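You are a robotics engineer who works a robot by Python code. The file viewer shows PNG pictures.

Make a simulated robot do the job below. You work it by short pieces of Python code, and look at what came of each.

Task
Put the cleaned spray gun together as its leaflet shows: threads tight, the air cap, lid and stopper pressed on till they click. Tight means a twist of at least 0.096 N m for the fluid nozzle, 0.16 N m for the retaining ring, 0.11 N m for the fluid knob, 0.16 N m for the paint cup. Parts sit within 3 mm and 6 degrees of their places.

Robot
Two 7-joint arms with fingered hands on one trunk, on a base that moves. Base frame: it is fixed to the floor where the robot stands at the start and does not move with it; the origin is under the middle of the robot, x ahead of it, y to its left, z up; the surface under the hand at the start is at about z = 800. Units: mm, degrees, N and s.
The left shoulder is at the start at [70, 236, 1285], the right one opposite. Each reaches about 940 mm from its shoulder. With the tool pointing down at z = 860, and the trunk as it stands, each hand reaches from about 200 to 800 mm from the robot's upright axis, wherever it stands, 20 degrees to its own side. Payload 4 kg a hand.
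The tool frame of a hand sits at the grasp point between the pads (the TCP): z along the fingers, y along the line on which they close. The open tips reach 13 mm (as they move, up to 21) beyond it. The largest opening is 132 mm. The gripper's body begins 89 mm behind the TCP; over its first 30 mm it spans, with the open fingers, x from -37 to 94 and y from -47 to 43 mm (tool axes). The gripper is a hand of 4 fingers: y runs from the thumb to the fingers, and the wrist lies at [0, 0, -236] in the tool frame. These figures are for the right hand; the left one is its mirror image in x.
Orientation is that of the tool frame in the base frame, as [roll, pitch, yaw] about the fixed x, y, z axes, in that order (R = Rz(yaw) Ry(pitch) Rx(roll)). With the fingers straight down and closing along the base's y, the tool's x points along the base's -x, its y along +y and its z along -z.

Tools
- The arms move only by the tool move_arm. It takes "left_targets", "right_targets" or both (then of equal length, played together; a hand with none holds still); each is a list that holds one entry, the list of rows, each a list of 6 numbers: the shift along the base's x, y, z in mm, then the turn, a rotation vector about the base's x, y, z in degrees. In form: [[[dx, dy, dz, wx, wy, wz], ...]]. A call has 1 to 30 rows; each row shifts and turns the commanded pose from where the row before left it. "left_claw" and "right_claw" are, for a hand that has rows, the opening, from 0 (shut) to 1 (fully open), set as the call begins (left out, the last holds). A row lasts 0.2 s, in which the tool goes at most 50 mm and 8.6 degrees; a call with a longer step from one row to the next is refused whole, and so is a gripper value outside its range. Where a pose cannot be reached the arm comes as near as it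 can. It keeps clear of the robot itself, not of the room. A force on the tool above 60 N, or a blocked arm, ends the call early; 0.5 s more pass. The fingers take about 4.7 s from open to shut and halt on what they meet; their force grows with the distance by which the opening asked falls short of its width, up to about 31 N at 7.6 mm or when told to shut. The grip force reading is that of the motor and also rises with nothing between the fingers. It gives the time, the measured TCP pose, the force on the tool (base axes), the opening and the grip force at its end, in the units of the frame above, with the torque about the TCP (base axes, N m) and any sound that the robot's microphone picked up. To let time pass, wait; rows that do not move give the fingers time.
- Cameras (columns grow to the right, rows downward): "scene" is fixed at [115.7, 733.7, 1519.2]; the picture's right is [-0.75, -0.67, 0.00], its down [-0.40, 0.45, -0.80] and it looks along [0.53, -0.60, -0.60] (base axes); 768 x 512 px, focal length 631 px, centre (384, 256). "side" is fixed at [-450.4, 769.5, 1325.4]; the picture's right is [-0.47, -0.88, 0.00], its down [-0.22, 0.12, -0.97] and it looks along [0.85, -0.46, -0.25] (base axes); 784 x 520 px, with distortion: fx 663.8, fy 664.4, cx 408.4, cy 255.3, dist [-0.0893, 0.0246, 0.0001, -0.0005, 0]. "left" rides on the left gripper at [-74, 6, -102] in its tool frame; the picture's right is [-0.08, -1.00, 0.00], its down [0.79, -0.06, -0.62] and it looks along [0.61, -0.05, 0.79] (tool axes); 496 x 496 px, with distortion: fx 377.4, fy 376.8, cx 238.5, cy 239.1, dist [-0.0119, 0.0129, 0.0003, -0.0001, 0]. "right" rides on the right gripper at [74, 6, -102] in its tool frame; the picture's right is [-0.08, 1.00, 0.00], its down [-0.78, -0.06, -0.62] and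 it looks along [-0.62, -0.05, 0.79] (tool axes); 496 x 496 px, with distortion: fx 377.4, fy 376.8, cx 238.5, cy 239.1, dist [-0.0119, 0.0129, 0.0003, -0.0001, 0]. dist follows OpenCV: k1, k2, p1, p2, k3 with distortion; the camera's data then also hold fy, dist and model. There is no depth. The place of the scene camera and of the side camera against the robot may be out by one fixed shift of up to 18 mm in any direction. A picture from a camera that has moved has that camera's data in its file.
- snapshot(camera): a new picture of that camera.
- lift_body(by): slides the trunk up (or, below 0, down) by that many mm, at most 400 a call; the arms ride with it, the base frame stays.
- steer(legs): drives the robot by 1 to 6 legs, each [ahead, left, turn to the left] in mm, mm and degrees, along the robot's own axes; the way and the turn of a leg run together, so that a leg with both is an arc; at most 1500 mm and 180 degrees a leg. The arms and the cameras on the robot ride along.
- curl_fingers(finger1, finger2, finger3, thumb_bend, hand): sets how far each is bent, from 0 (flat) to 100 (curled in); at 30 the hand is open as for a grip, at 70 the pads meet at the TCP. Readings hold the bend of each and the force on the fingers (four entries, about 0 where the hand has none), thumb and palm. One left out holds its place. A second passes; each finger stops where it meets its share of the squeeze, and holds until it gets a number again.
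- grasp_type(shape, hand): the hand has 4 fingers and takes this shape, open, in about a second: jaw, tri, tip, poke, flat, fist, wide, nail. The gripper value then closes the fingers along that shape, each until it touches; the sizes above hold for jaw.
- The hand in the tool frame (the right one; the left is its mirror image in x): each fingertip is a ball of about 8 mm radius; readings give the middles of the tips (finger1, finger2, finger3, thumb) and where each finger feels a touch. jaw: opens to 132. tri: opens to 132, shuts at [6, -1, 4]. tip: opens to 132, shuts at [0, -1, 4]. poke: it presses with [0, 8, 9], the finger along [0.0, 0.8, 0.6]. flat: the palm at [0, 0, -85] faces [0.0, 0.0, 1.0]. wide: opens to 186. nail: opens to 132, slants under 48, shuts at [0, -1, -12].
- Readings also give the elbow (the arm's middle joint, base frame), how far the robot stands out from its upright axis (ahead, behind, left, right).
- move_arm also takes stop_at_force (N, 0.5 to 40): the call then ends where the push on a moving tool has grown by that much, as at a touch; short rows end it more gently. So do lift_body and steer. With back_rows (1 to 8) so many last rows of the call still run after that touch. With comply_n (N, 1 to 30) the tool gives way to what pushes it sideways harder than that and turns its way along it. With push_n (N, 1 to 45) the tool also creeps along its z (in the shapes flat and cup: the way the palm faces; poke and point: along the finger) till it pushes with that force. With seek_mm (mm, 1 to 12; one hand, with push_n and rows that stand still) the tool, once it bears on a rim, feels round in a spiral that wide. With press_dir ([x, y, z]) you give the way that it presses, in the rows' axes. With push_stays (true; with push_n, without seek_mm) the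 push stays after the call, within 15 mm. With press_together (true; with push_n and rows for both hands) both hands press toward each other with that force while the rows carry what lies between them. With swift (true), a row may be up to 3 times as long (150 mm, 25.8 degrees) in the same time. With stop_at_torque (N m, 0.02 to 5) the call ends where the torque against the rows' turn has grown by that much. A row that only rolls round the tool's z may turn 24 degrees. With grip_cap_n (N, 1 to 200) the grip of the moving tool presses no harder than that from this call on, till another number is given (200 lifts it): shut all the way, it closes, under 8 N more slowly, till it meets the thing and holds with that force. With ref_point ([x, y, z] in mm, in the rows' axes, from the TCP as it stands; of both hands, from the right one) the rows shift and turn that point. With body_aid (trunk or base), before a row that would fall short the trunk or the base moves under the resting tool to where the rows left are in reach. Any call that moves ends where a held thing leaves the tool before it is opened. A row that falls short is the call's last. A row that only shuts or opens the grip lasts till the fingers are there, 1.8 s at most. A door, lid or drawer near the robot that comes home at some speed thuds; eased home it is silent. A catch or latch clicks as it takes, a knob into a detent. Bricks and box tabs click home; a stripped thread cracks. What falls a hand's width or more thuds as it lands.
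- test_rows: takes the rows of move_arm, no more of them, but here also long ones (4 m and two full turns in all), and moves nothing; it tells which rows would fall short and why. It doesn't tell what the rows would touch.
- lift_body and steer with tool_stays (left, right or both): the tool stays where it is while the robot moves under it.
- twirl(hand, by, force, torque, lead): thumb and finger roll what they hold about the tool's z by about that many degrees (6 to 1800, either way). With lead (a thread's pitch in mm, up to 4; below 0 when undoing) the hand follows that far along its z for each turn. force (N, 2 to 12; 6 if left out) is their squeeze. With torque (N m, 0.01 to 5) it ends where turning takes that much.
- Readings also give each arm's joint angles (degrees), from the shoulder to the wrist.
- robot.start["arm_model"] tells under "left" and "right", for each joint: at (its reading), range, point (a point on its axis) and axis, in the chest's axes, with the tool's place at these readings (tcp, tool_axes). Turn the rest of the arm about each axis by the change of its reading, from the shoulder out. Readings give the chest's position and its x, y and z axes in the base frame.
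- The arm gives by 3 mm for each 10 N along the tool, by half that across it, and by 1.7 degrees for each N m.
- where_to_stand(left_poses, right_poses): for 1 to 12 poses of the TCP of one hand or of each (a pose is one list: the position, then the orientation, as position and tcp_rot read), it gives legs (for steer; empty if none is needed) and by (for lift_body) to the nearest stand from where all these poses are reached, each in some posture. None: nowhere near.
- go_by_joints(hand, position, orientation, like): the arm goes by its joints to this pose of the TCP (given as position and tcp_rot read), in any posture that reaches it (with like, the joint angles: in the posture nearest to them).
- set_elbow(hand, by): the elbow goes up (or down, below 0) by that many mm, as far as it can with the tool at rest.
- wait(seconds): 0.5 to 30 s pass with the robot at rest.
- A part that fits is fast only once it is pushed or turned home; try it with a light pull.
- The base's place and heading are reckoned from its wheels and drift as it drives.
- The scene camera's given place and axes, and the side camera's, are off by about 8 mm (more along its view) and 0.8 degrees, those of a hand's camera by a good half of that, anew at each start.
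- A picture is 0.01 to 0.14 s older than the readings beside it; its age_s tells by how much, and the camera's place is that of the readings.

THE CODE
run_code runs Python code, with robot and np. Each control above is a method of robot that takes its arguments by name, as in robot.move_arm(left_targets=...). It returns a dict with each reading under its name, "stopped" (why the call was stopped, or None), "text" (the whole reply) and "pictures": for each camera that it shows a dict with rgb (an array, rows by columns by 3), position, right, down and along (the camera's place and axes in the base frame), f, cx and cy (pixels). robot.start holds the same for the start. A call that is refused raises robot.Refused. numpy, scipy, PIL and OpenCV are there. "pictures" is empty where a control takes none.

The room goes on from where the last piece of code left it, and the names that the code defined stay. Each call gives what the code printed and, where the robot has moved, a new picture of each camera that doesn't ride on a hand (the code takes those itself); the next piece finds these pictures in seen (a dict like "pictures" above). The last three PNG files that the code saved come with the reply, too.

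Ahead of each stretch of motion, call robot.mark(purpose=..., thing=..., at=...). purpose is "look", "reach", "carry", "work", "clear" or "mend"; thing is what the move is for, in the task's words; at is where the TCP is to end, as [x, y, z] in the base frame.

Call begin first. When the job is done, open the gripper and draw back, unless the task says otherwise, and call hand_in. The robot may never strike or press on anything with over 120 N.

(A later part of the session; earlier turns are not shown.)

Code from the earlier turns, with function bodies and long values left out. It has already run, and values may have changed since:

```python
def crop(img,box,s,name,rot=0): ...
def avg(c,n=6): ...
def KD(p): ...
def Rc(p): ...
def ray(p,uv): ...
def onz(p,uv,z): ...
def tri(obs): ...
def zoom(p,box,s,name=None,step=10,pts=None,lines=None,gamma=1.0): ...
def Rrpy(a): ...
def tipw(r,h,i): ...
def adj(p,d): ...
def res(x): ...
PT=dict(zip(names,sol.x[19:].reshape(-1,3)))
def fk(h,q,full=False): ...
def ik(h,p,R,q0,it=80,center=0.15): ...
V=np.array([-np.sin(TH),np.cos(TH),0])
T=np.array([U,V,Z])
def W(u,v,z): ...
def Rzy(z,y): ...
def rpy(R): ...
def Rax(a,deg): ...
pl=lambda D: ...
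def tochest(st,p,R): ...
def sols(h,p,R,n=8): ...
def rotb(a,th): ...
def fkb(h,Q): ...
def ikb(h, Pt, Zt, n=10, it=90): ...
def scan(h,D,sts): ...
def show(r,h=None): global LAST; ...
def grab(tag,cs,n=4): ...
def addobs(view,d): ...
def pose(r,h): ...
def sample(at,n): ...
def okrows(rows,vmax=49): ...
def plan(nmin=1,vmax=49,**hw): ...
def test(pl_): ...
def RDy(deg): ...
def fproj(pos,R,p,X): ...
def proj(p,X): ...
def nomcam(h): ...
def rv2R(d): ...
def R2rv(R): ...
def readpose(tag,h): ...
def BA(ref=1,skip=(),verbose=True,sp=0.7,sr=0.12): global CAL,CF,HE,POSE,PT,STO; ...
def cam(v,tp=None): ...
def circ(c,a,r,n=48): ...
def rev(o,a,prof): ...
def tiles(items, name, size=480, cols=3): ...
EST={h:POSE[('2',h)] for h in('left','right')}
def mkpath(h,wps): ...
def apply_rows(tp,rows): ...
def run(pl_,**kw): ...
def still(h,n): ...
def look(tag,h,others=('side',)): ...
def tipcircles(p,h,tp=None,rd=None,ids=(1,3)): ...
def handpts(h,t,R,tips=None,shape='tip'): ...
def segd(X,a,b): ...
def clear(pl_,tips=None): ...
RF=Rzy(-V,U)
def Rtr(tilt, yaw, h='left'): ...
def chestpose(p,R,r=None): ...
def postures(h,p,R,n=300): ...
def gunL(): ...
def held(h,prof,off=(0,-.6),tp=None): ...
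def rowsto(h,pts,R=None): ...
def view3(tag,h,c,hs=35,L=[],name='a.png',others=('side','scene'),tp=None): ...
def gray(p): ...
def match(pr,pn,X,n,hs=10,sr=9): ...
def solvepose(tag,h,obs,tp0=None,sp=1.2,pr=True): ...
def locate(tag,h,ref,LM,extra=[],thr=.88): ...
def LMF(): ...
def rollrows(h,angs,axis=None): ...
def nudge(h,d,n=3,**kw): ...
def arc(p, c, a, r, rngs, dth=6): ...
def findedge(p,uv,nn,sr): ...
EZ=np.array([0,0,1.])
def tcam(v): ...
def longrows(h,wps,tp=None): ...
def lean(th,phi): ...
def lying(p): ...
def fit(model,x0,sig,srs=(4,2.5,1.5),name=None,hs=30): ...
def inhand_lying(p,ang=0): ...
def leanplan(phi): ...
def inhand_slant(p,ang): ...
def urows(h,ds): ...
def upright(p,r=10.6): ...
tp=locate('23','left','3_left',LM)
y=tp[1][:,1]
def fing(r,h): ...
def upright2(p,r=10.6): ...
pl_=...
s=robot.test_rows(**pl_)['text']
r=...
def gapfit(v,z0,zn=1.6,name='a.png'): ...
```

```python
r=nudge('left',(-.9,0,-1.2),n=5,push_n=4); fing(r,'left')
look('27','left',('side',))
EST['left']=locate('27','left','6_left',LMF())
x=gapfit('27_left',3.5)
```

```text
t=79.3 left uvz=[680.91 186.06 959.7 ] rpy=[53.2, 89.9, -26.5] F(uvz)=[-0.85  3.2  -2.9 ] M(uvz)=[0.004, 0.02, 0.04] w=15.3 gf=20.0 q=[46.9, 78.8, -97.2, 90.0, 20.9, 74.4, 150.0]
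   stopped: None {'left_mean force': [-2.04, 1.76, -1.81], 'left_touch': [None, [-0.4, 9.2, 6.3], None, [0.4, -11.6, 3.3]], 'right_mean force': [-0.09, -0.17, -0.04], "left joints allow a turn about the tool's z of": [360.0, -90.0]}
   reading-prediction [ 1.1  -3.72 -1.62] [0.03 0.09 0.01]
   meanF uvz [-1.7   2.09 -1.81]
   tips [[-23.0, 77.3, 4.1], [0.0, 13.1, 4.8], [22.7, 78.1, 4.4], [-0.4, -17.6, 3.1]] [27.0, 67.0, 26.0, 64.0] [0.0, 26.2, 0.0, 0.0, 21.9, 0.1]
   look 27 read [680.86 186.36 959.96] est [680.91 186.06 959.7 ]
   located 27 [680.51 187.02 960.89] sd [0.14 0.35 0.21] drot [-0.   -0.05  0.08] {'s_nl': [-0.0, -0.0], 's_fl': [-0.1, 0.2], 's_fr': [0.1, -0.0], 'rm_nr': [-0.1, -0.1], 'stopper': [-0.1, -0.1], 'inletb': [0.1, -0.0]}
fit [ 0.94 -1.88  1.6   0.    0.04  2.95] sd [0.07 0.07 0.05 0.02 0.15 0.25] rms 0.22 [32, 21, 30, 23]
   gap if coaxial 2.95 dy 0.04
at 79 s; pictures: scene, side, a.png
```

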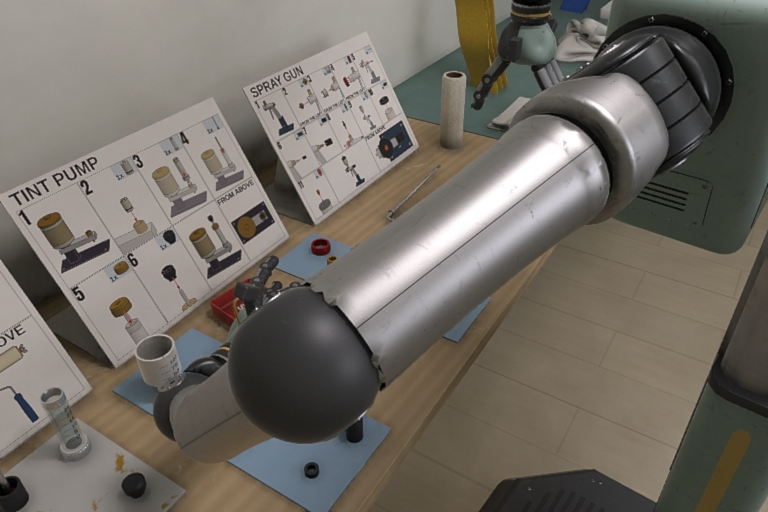

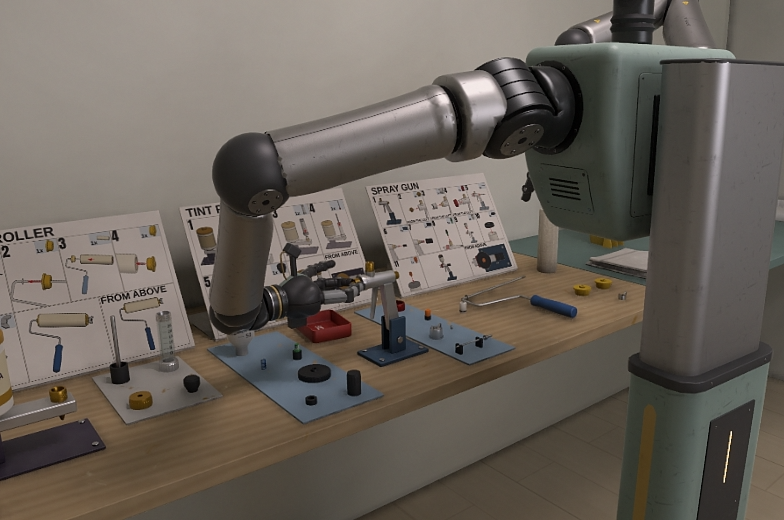

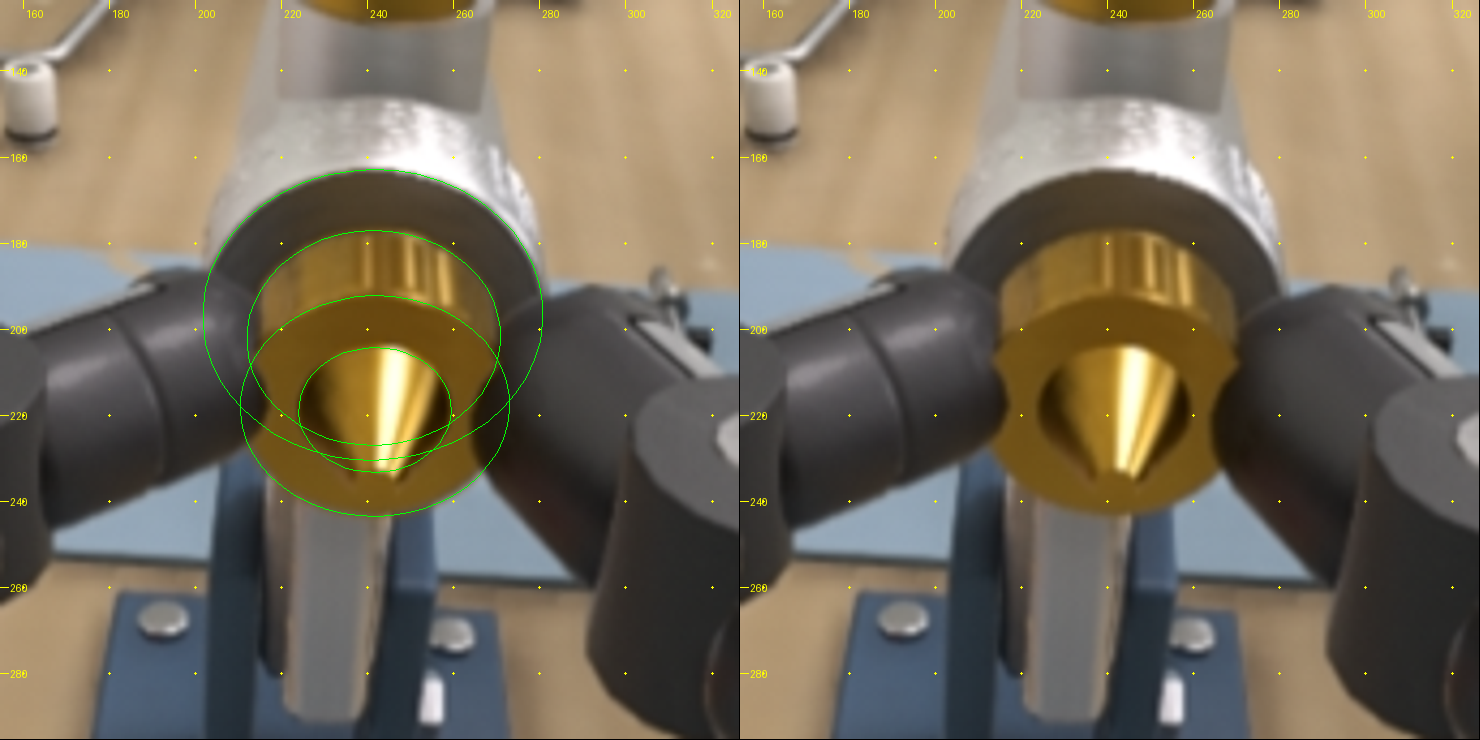

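```python
robot.mark(purpose='work',thing='fluid nozzle',at=list(W(679.6,186,960.6)))
r=nudge('left',(-.5,0,-.4),n=5,push_n=3,grip_cap_n=9); fing(r,'left')
look('28','left',('side',))
EST['left']=locate('28','left','6_left',LMF())
x=gapfit('28_left',2.5)
```

```text
t=81.0 left uvz=[680.88 186.47 959.5 ] rpy=[53.9, 89.9, -25.7] F(uvz)=[-0.43  2.11 -0.9 ] M(uvz)=[-0.023, -0.016, 0.0] w=15.7 gf=9.2 q=[46.7, 78.7, -97.0, 89.8, 21.1, 74.6, 150.1]
   stopped: None {'left_mean force': [-0.53, 3.37, -0.48], 'left_touch': [None, [0.0, 10.3, 6.8], None, [0.0, -12.3, 3.1]], 'right_mean force': [-0.31, 0.18, -0.12], "left joints allow a turn about the tool's z of": [360.0, -90.0]}
   reading-prediction [ 0.87 -0.54 -0.99] [-0.02  0.03 -0.05]
   meanF uvz [ 0.08  3.41 -0.48]
   tips [[-23.0, 77.3, 4.1], [-0.1, 14.9, 5.5], [22.7, 78.1, 4.4], [0.2, -19.1, 3.1]] [27.0, 66.0, 26.0, 64.0] [0.0, 13.4, 0.0, 0.0, 9.3, 0.0]
   look 28 read [680.82 186.75 959.73] est [680.88 186.47 959.5 ]
   located 28 [680.49 187.28 960.73] sd [0.14 0.35 0.21] drot [-0.03 -0.05  0.03] {'s_nl': [-0.0, 0.1], 's_fl': [-0.1, 0.1], 's_fr': [0.1, -0.1], 'rm_nr': [-0.1, -0.1], 'stopper': [-0.0, -0.1], 'inletb': [0.1, -0.0]}
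fit [ 0.57 -1.76  1.6   0.    0.04  2.82] sd [0.07 0.07 0.05 0.02 0.15 0.26] rms 0.23 [34, 21, 29, 24]
   gap if coaxial 2.82 dy 0.04
at 81 s; pictures: scene, side, a.png
```

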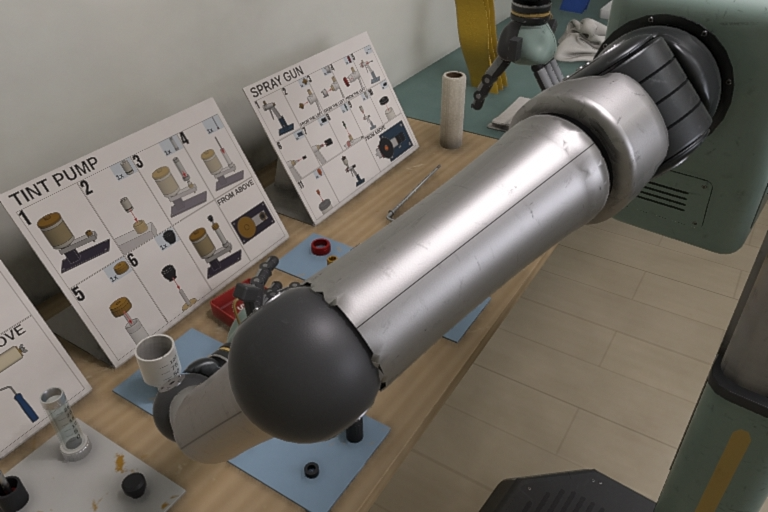

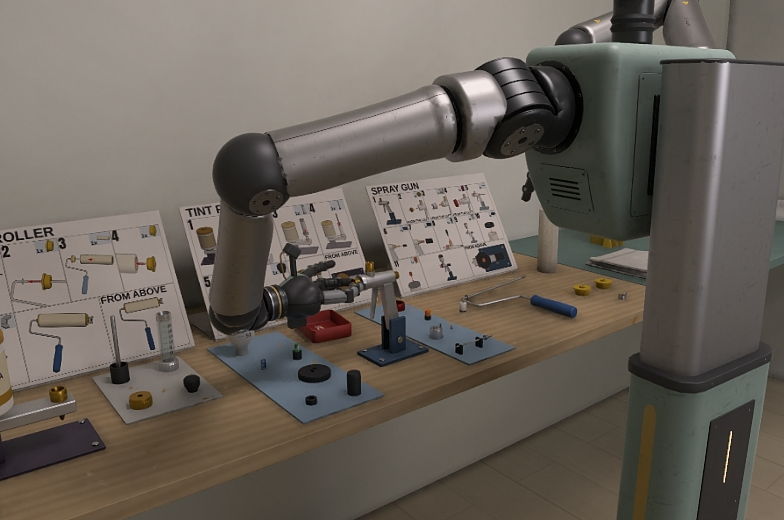

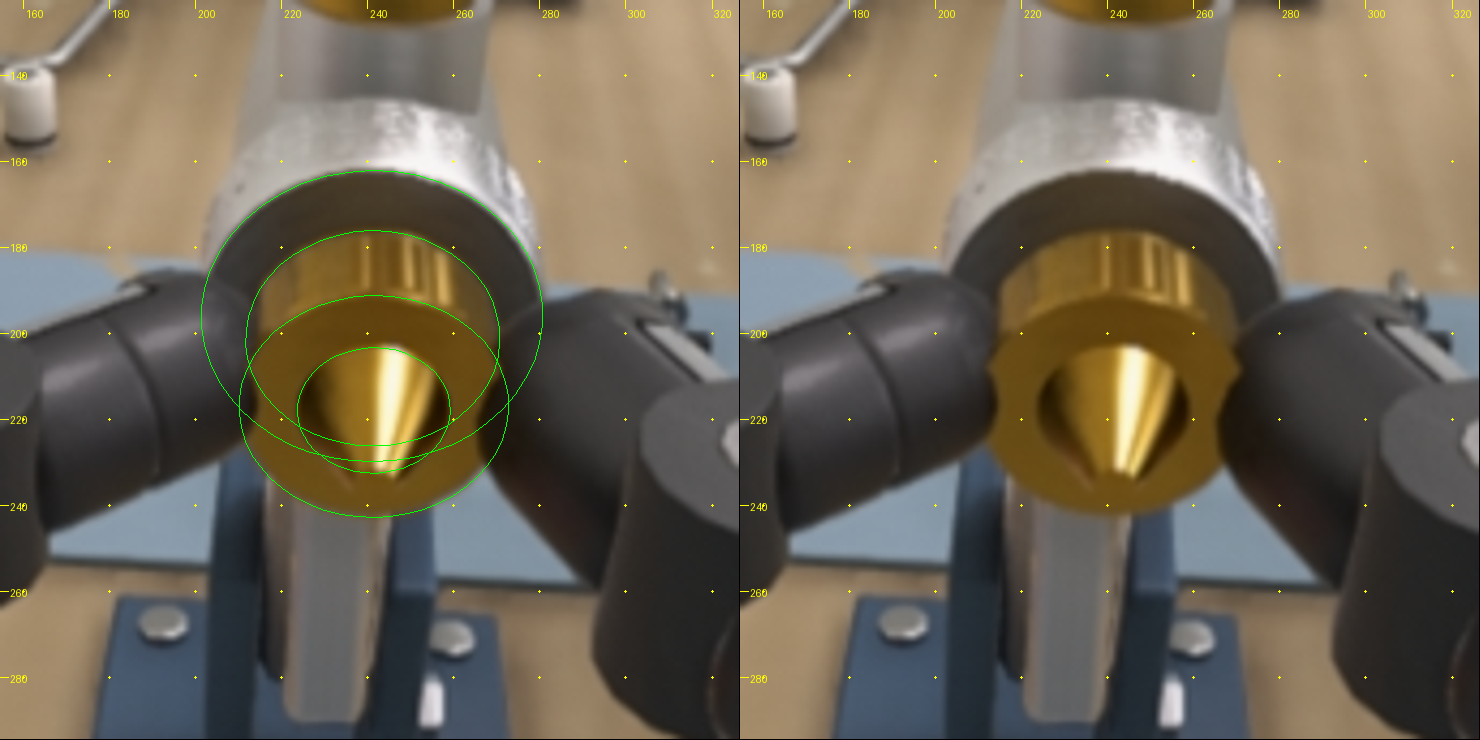

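```python
r=run(rollrows('left',[8,14]+[18]*13+[10,4,0,0],-V),push_n=2.5,stop_at_torque=0.16,ref_point=list(EST['left'][1]@np.array([.4,-1.7,0]))); fing(r,'left')
print(T@np.array(r.get('left_mean force',[0,0,0])))
look('29','left',('side',))
x=gapfit('29_left',2.5)
view3('29','left',W(679,182,962),L=rev(PT['front'],V,[(0,14.5),(0,10.5),(10,10.5),(20,1.5)]),name='b.png',others=('side',))
```

```text
t=85.0 left uvz=[678.05 185.97 957.8 ] rpy=[-90.0, 0.1, -170.0] F(uvz)=[-0.02  3.86  2.1 ] M(uvz)=[0.086, 0.025, 0.0] w=17.0 gf=8.6 q=[72.5, 66.8, -144.0, 80.3, 75.5, 66.0, -84.5]
   stopped: None {'left_mean force': [-0.29, 3.0, 1.59], 'left_touch': [None, [0.6, 11.5, 9.5], None, [0.2, -11.9, 4.0]], 'right_mean force': [-0.29, 0.22, -0.15], "left joints allow a turn about the tool's z of": [90.0, -360.0]}
   reading-prediction [-2.45 -1.32 -2.93] [-0.21  0.05 -0.3 ]
   tips [[-23.0, 77.3, 4.1], [-0.1, 14.9, 5.5], [22.7, 78.1, 4.4], [0.2, -19.1, 3.1]] [27.0, 66.0, 26.0, 64.0] [0.0, 10.4, 0.0, 0.0, 10.6, 0.0]
[0.25 3.   1.59]
   look 29 read [677.82 185.75 957.96] est [678.05 185.97 957.8 ]
fit [ 0.76 -2.35  1.6   0.    0.04  2.39] sd [0.07 0.07 0.05 0.02 0.14 0.25] rms 0.2 [32, 21, 30, 24]
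   gap if coaxial 2.39 dy 0.04
at 85 s; pictures: scene, side, a.png, b.png
```

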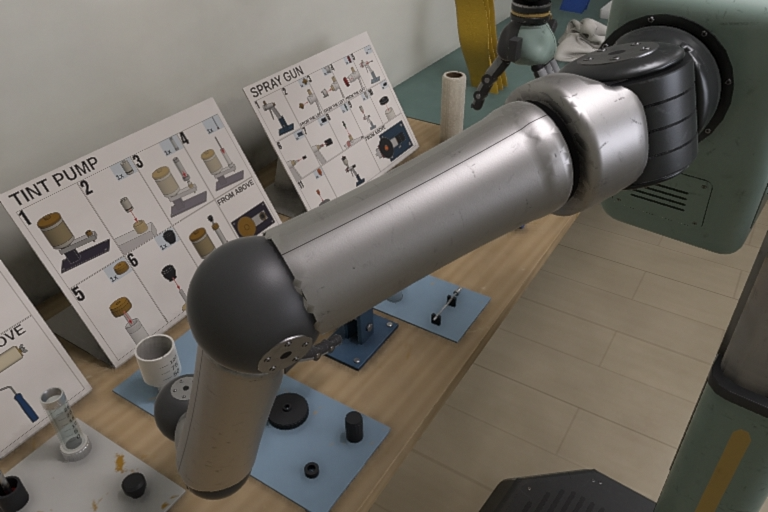

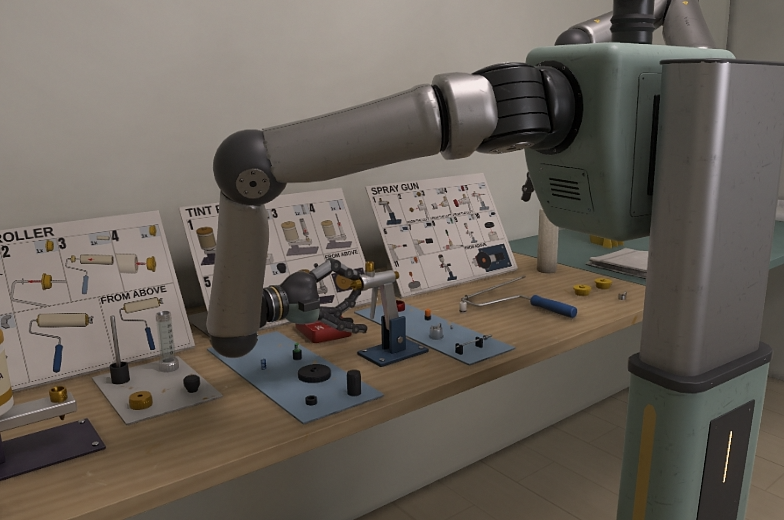

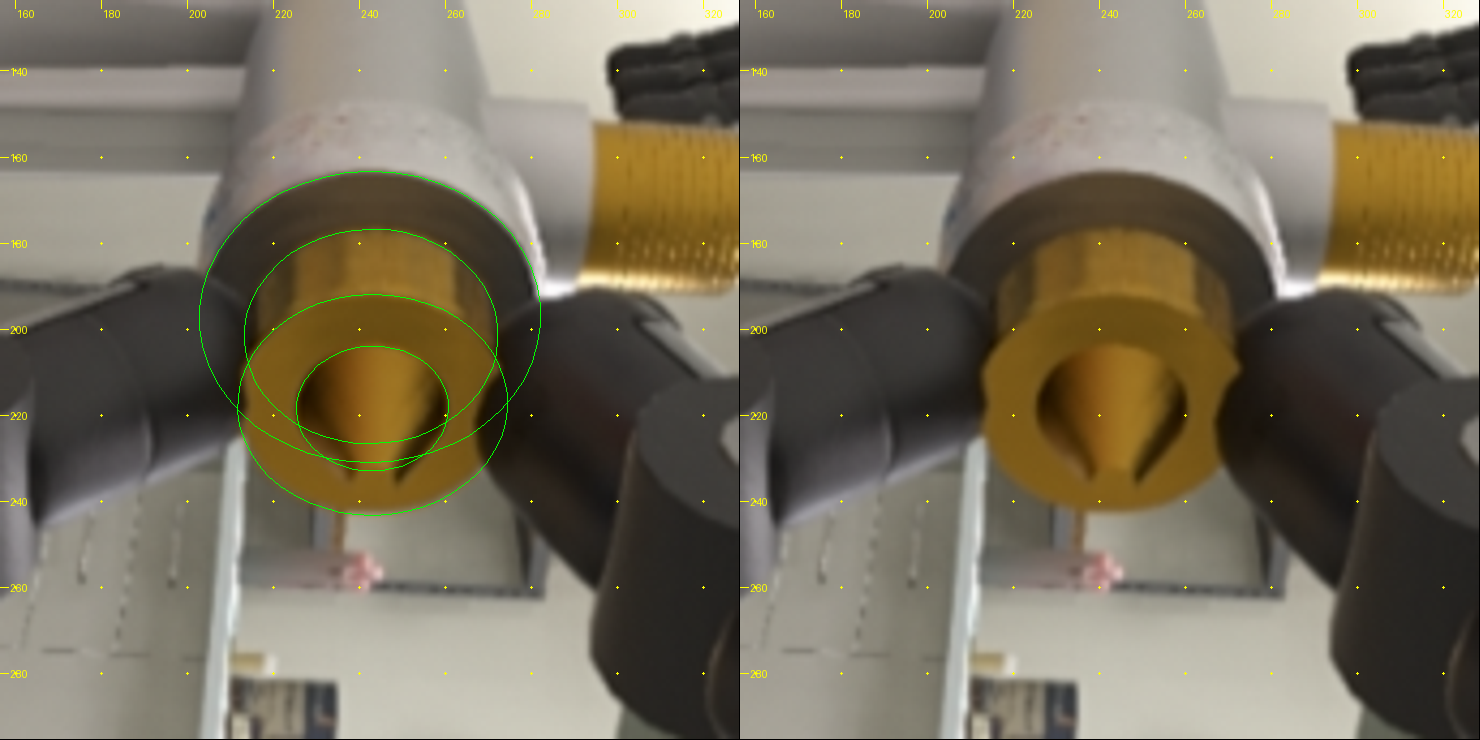

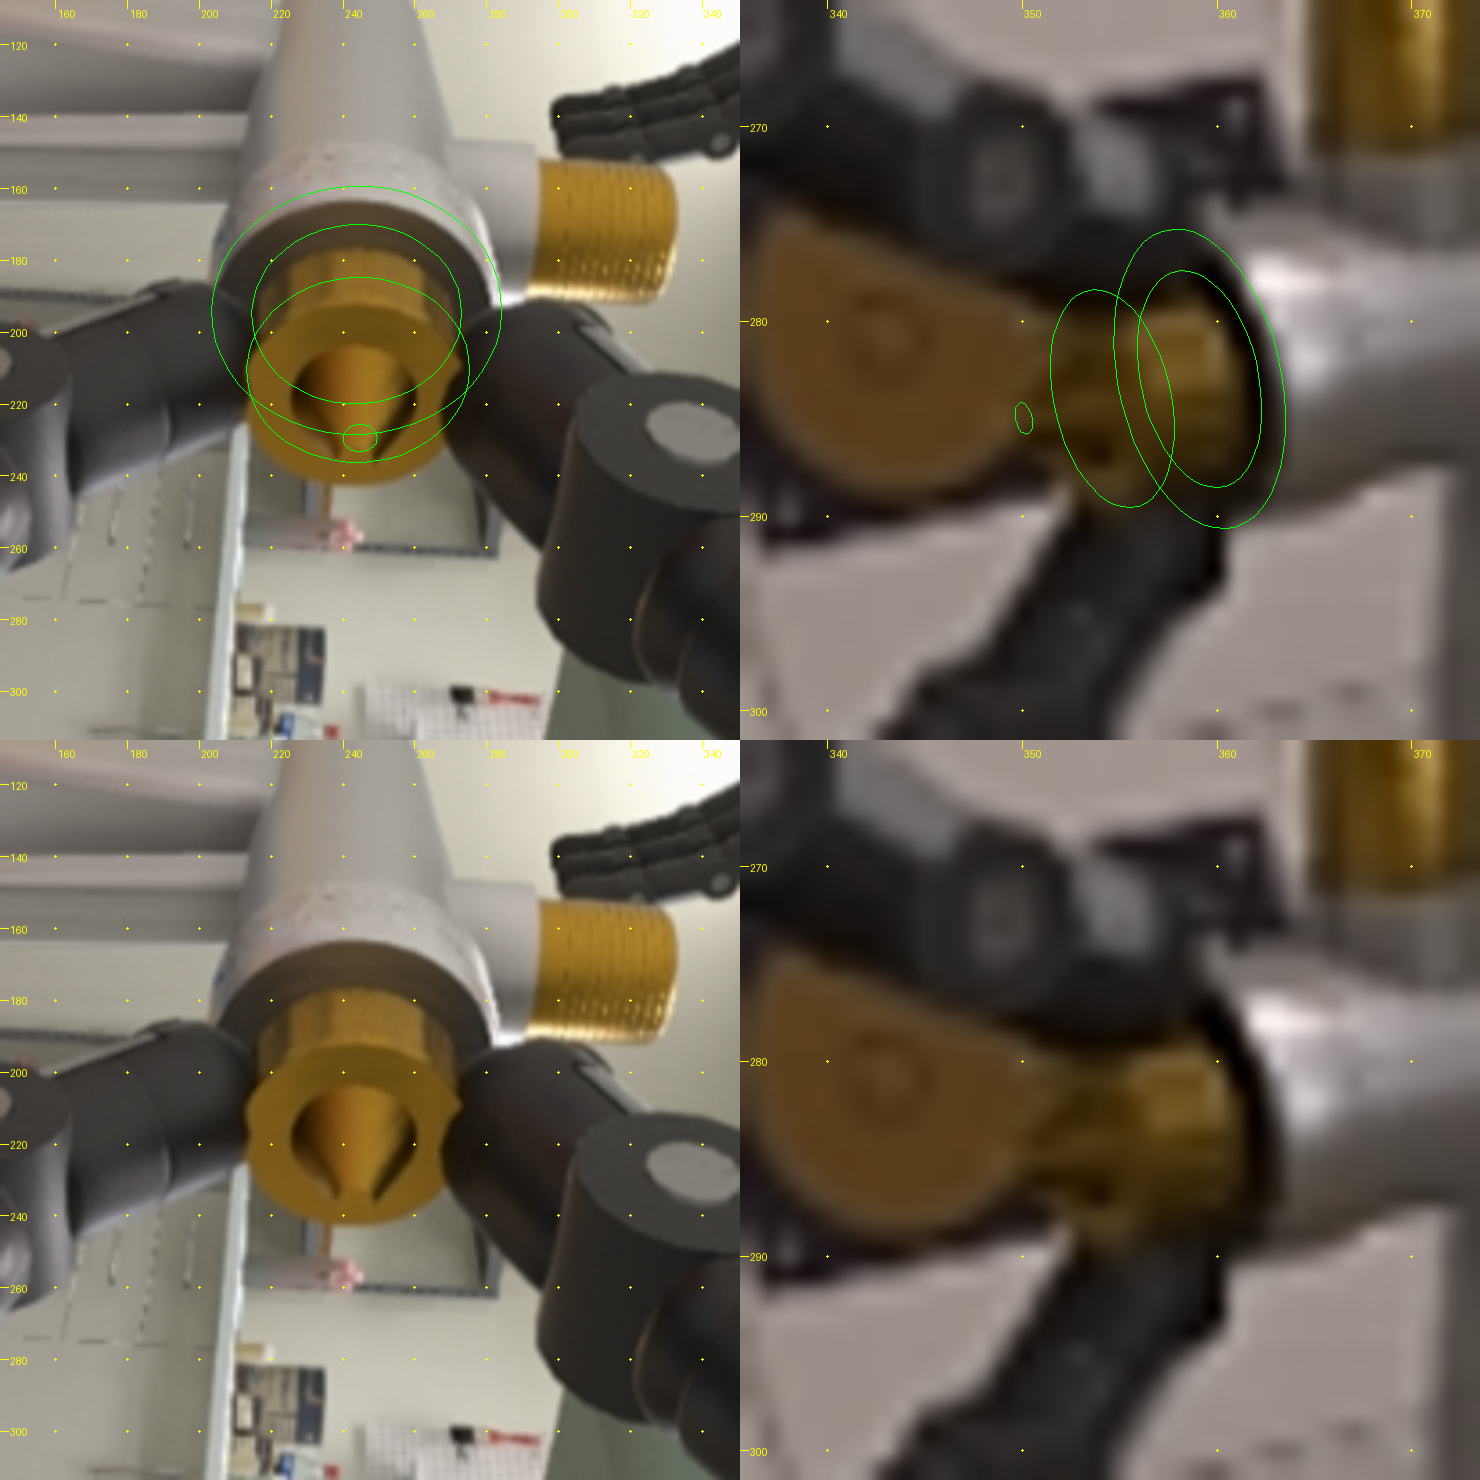

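```python
r=run(urows('left',[(0,1.8,.4),(0,1.8,0),(0,0,0),(0,0,0),(0,0,0)])); fing(r,'left'); print(T@np.array(r['left_mean force']))
look('30','left',('side',))
x=gapfit('30_left',2.5)
```

```text
t=86.1 left uvz=[678.46 187.11 959.2 ] rpy=[-90.0, 0.0, -170.1] F(uvz)=[ 1.87 -4.3  -1.  ] M(uvz)=[0.084, 0.015, 0.03] w=16.3 gf=9.0 q=[70.8, 68.3, -140.3, 80.9, 72.1, 67.8, -86.1]
   stopped: None {'left_mean force': [2.2, -3.18, -0.43], 'left_touch': [None, [0.2, 10.0, 6.8], None, [-0.1, -12.5, 2.6]], 'right_mean force': [0.19, 0.3, -0.08], "left joints allow a turn about the tool's z of": [90.0, -360.0]}
   reading-prediction [ 0.41 -2.45  1.  ] [ 0.   0.1 -0.1]
   tips [[-23.0, 77.3, 4.1], [0.6, 15.0, 4.6], [22.7, 78.1, 4.4], [0.2, -19.1, 3.1]] [27.0, 66.0, 26.0, 64.0] [0.1, 8.0, 0.0, 0.0, 7.4, 0.1]
[ 1.6  -3.52 -0.43]
   look 30 read [677.94 187.22 958.58] est [678.09 189.32 958.3 ]
fit [ 0.16 -1.66  1.61  0.    0.04  2.21] sd [0.07 0.07 0.05 0.02 0.15 0.25] rms 0.27 [33, 20, 31, 24]
   gap if coaxial 2.21 dy 0.04
at 86 s; pictures: scene, side, a.png
```

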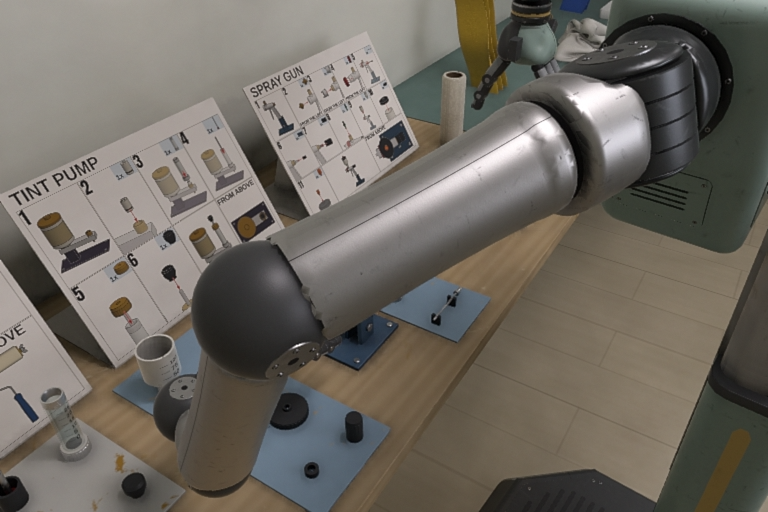

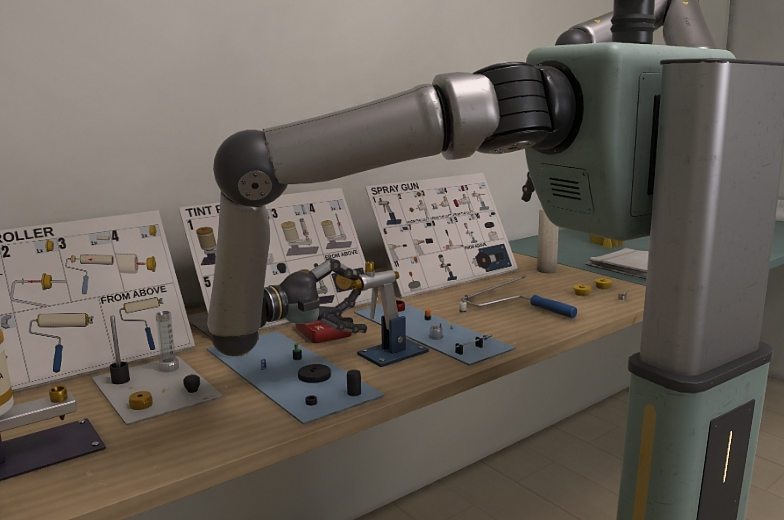

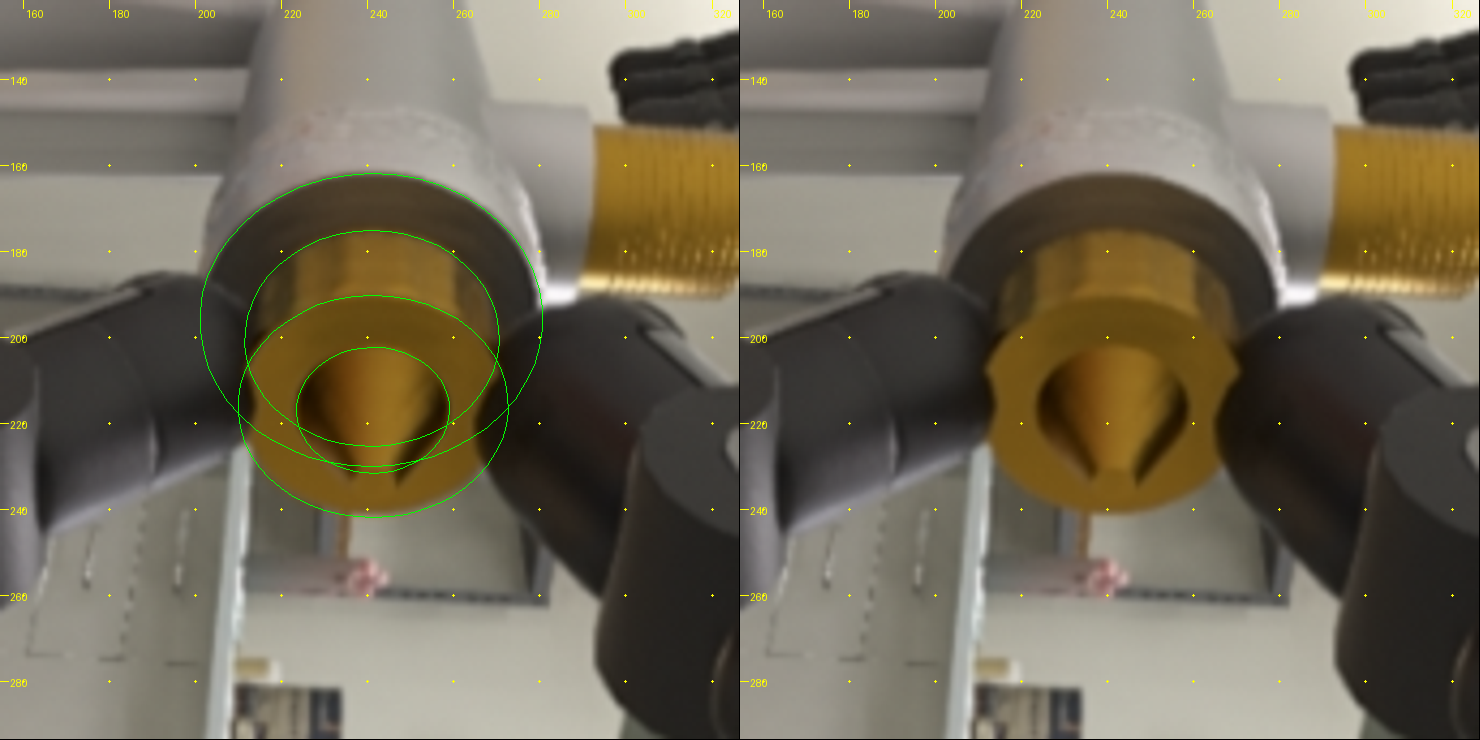

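```python
r=run(still('left',2),left_claw=0.24); fing(r,'left')
look('31','left',('side',)); x=gapfit('31_left',2.3,3)
if abs(x[5]-2.3)<.7 and abs(x[4])<.4:
    EST['left']=readpose('31','left')[:2]
    r=run(rollrows('left',[-12,-20]+[-23.8]*9+[-16,-7.8],-V),ref_point=list(EST['left'][1]@np.array([0,-1.1,0])))
    look('32','left',('side',)); EST['left']=locate('32','left','6_left',LMF())
    x=gapfit('32_left',2.3,(T@EST['left'][0])[1]-172.7-12.2)
```

```text
t=88.2 left uvz=[678.87 186.02 958.3 ] rpy=[-89.8, -0.1, -170.0] F(uvz)=[ 0.24 -0.35 -0.2 ] M(uvz)=[0.001, 0.061, 0.01] w=32.4 gf=0.0 q=[70.8, 68.3, -140.3, 80.9, 72.3, 67.7, -86.1]
   stopped: None {'left_mean force': [0.73, -0.29, 0.2], 'right_mean force': [-0.16, -0.04, 0.2], "left joints allow a turn about the tool's z of": [90.0, -360.0]}
   reading-prediction [ 0.78 -3.3   0.  ] [-0.2   0.15  0.05]
   tips [[-23.3, 102.3, -11.6], [0.2, 23.0, 5.0], [22.7, 101.8, -11.2], [0.2, -26.2, 2.9]] [2.0, 60.0, 1.0, 60.0] [0.0, 0.0, 0.0, 0.0, 0.1, 0.1]
   look 31 read [677.91 186.91 958.22] est [678.17 188.99 958.3 ]
fit [ 0.33 -1.95  3.   -0.    0.03  2.48] sd [0.07 0.07 0.05 0.02 0.16 0.25] rms 0.21 [33, 21, 30, 22]
   gap if coaxial 2.48 dy 0.03
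t=91.2 left uvz=[680.35 187.48 957.8 ] rpy=[-52.9, 89.8, -132.6] F(uvz)=[0.07 0.39 0.2 ] M(uvz)=[-0.002, -0.01, 0.03] w=32.4 gf=0.0 q=[29.0, 78.8, -72.5, 90.2, 0.8, 75.5, 137.0]
   stopped: None {"left joints allow a turn about the tool's z of": [360.0, -90.0]}
   reading-prediction [ 2.45  0.57 -0.42] [-0.26  0.05  0.34]
   look 32 read [679.33 188.18 958.44] est [678.76 187.11 958.07]
   located 32 [679.72 187.95 959.45] sd [0.14 0.36 0.21] drot [ 0.07  0.01 -0.03] {'s_nl': [-0.2, 0.1], 's_fl': [0.0, 0.1], 's_fr': [0.1, -0.0], 'rm_nr': [-0.2, 0.0], 'stopper': [0.2, 0.1], 'inletb': [-0.0, -0.1]}
fit [-0.64 -1.06  3.05  0.    0.11  2.01] sd [0.07 0.08 0.05 0.02 0.15 0.26] rms 0.28 [34, 21, 29, 24]
   gap if coaxial 2.01 dy 0.11
at 91 s; pictures: scene, side, a.png
```

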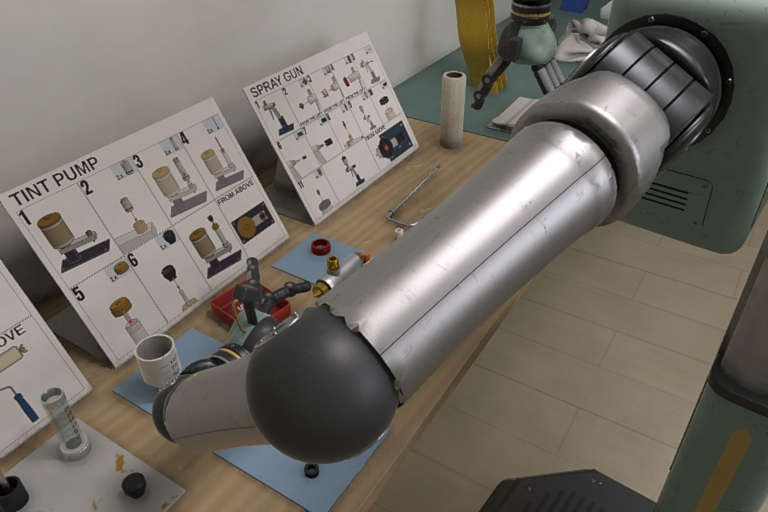

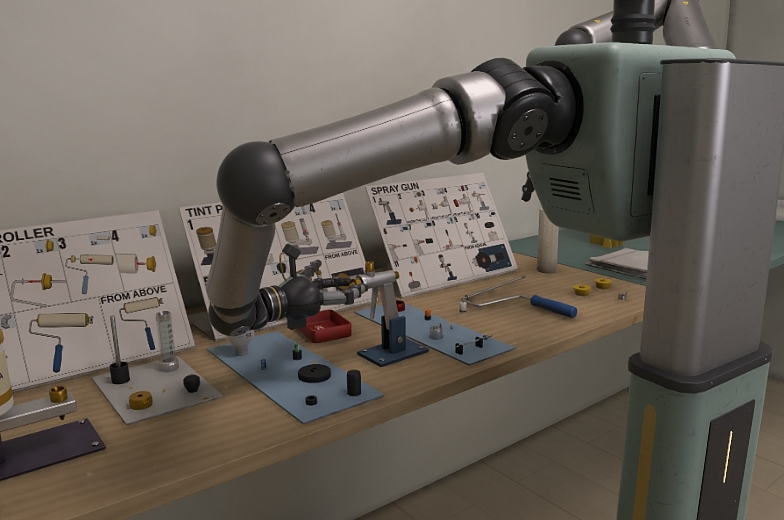

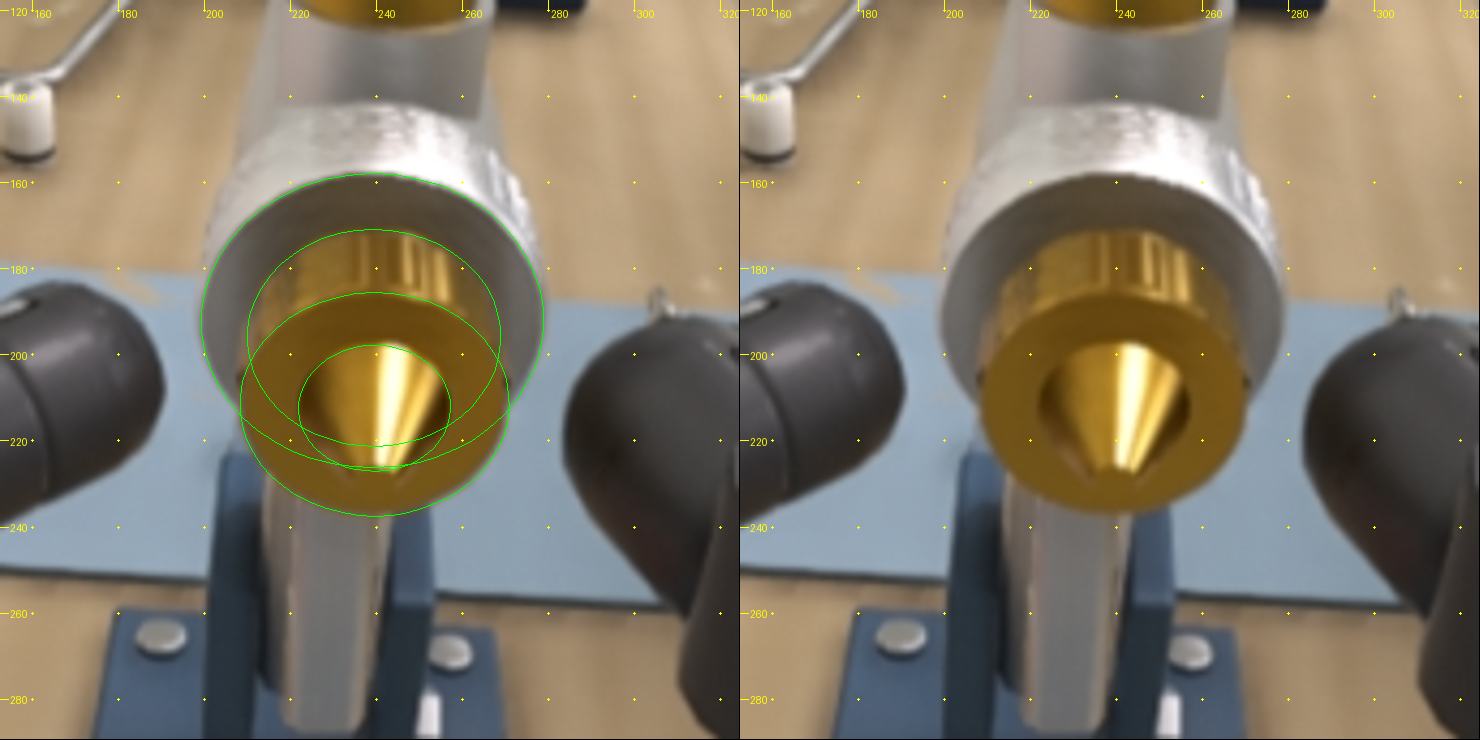

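```python
r=nudge('left',(-.2,.3,.6),n=4,left_claw=0,grip_cap_n=10); fing(r,'left')
if r['left_gripper_width']>14:
    r=run(rollrows('left',[8,14]+[18]*17+[9,3,0,0],-V),stop_at_torque=0.12,ref_point=list(EST['left'][1]@np.array([0,-.9,0]))); fing(r,'left')
    print(T@np.array(r.get('left_mean force',[0,0,0])))
look('33','left',('side',))
x=gapfit('33_left',1,3.5)
```

```text
t=93.7 left uvz=[679.35 187.56 959.6 ] rpy=[44.0, 89.9, -35.9] F(uvz)=[ 1.56 -1.5  -0.2 ] M(uvz)=[0.006, -0.021, 0.02] w=16.7 gf=9.5 q=[29.0, 78.9, -72.4, 90.3, 0.9, 75.5, 136.9]
   stopped: None {'left_mean force': [0.16, -0.93, -0.01], 'left_touch': [None, [0.2, 8.7, 5.1], None, [-0.9, -10.8, 2.9]], 'right_mean force': [0.0, -0.07, -0.11], "left joints allow a turn about the tool's z of": [360.0, -90.0]}
   reading-prediction [-0.17 -0.69 -0.45] [-0.01 -0.27 -0.12]
   meanF uvz [-0.01 -0.94 -0.01]
   tips [[-22.7, 76.8, 3.1], [-0.2, 14.7, 4.5], [22.7, 83.4, 2.0], [0.0, -18.1, 2.9]] [27.0, 66.0, 21.0, 64.0] [0.0, 8.4, 0.1, 0.0, 8.3, 0.1]
t=98.5 left uvz=[678.92 187.44 959.3 ] rpy=[-89.9, 70.6, -169.6] F(uvz)=[ 1.13 -3.86 -0.5 ] M(uvz)=[0.002, 0.01, 0.06] w=15.8 gf=9.4 q=[69.6, 70.2, -136.5, 82.5, 66.3, 69.3, -160.4]
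   stopped: None {'left_mean force': [1.83, -3.46, 0.28], 'left_touch': [None, [0.6, 8.9, 4.6], None, [0.5, -10.4, 3.1]], 'right_mean force': [0.07, -0.08, -0.03], "left joints allow a turn about the tool's z of": [20.0, -360.0]}
   reading-prediction [-0.58 -0.74 -0.7 ] [ 0.04 -0.67  0.12]
   tips [[-22.7, 76.8, 3.1], [-0.2, 14.7, 4.5], [23.2, 76.6, 4.0], [0.0, -18.1, 2.9]] [27.0, 66.0, 27.0, 64.0] [0.0, 9.0, 0.0, 0.0, 8.1, 0.1]
[ 1.19 -3.73  0.28]
   look 33 read [679.25 187.69 959.41] est [679.3  187.92 959.76]
fit [ 0.   -1.22  3.51  0.    0.09  1.06] sd [0.07 0.08 0.05 0.02 0.16 0.26] rms 0.29 [34, 20, 29, 24]
   gap if coaxial 1.06 dy 0.09
at 99 s; pictures: scene, side, a.png
```

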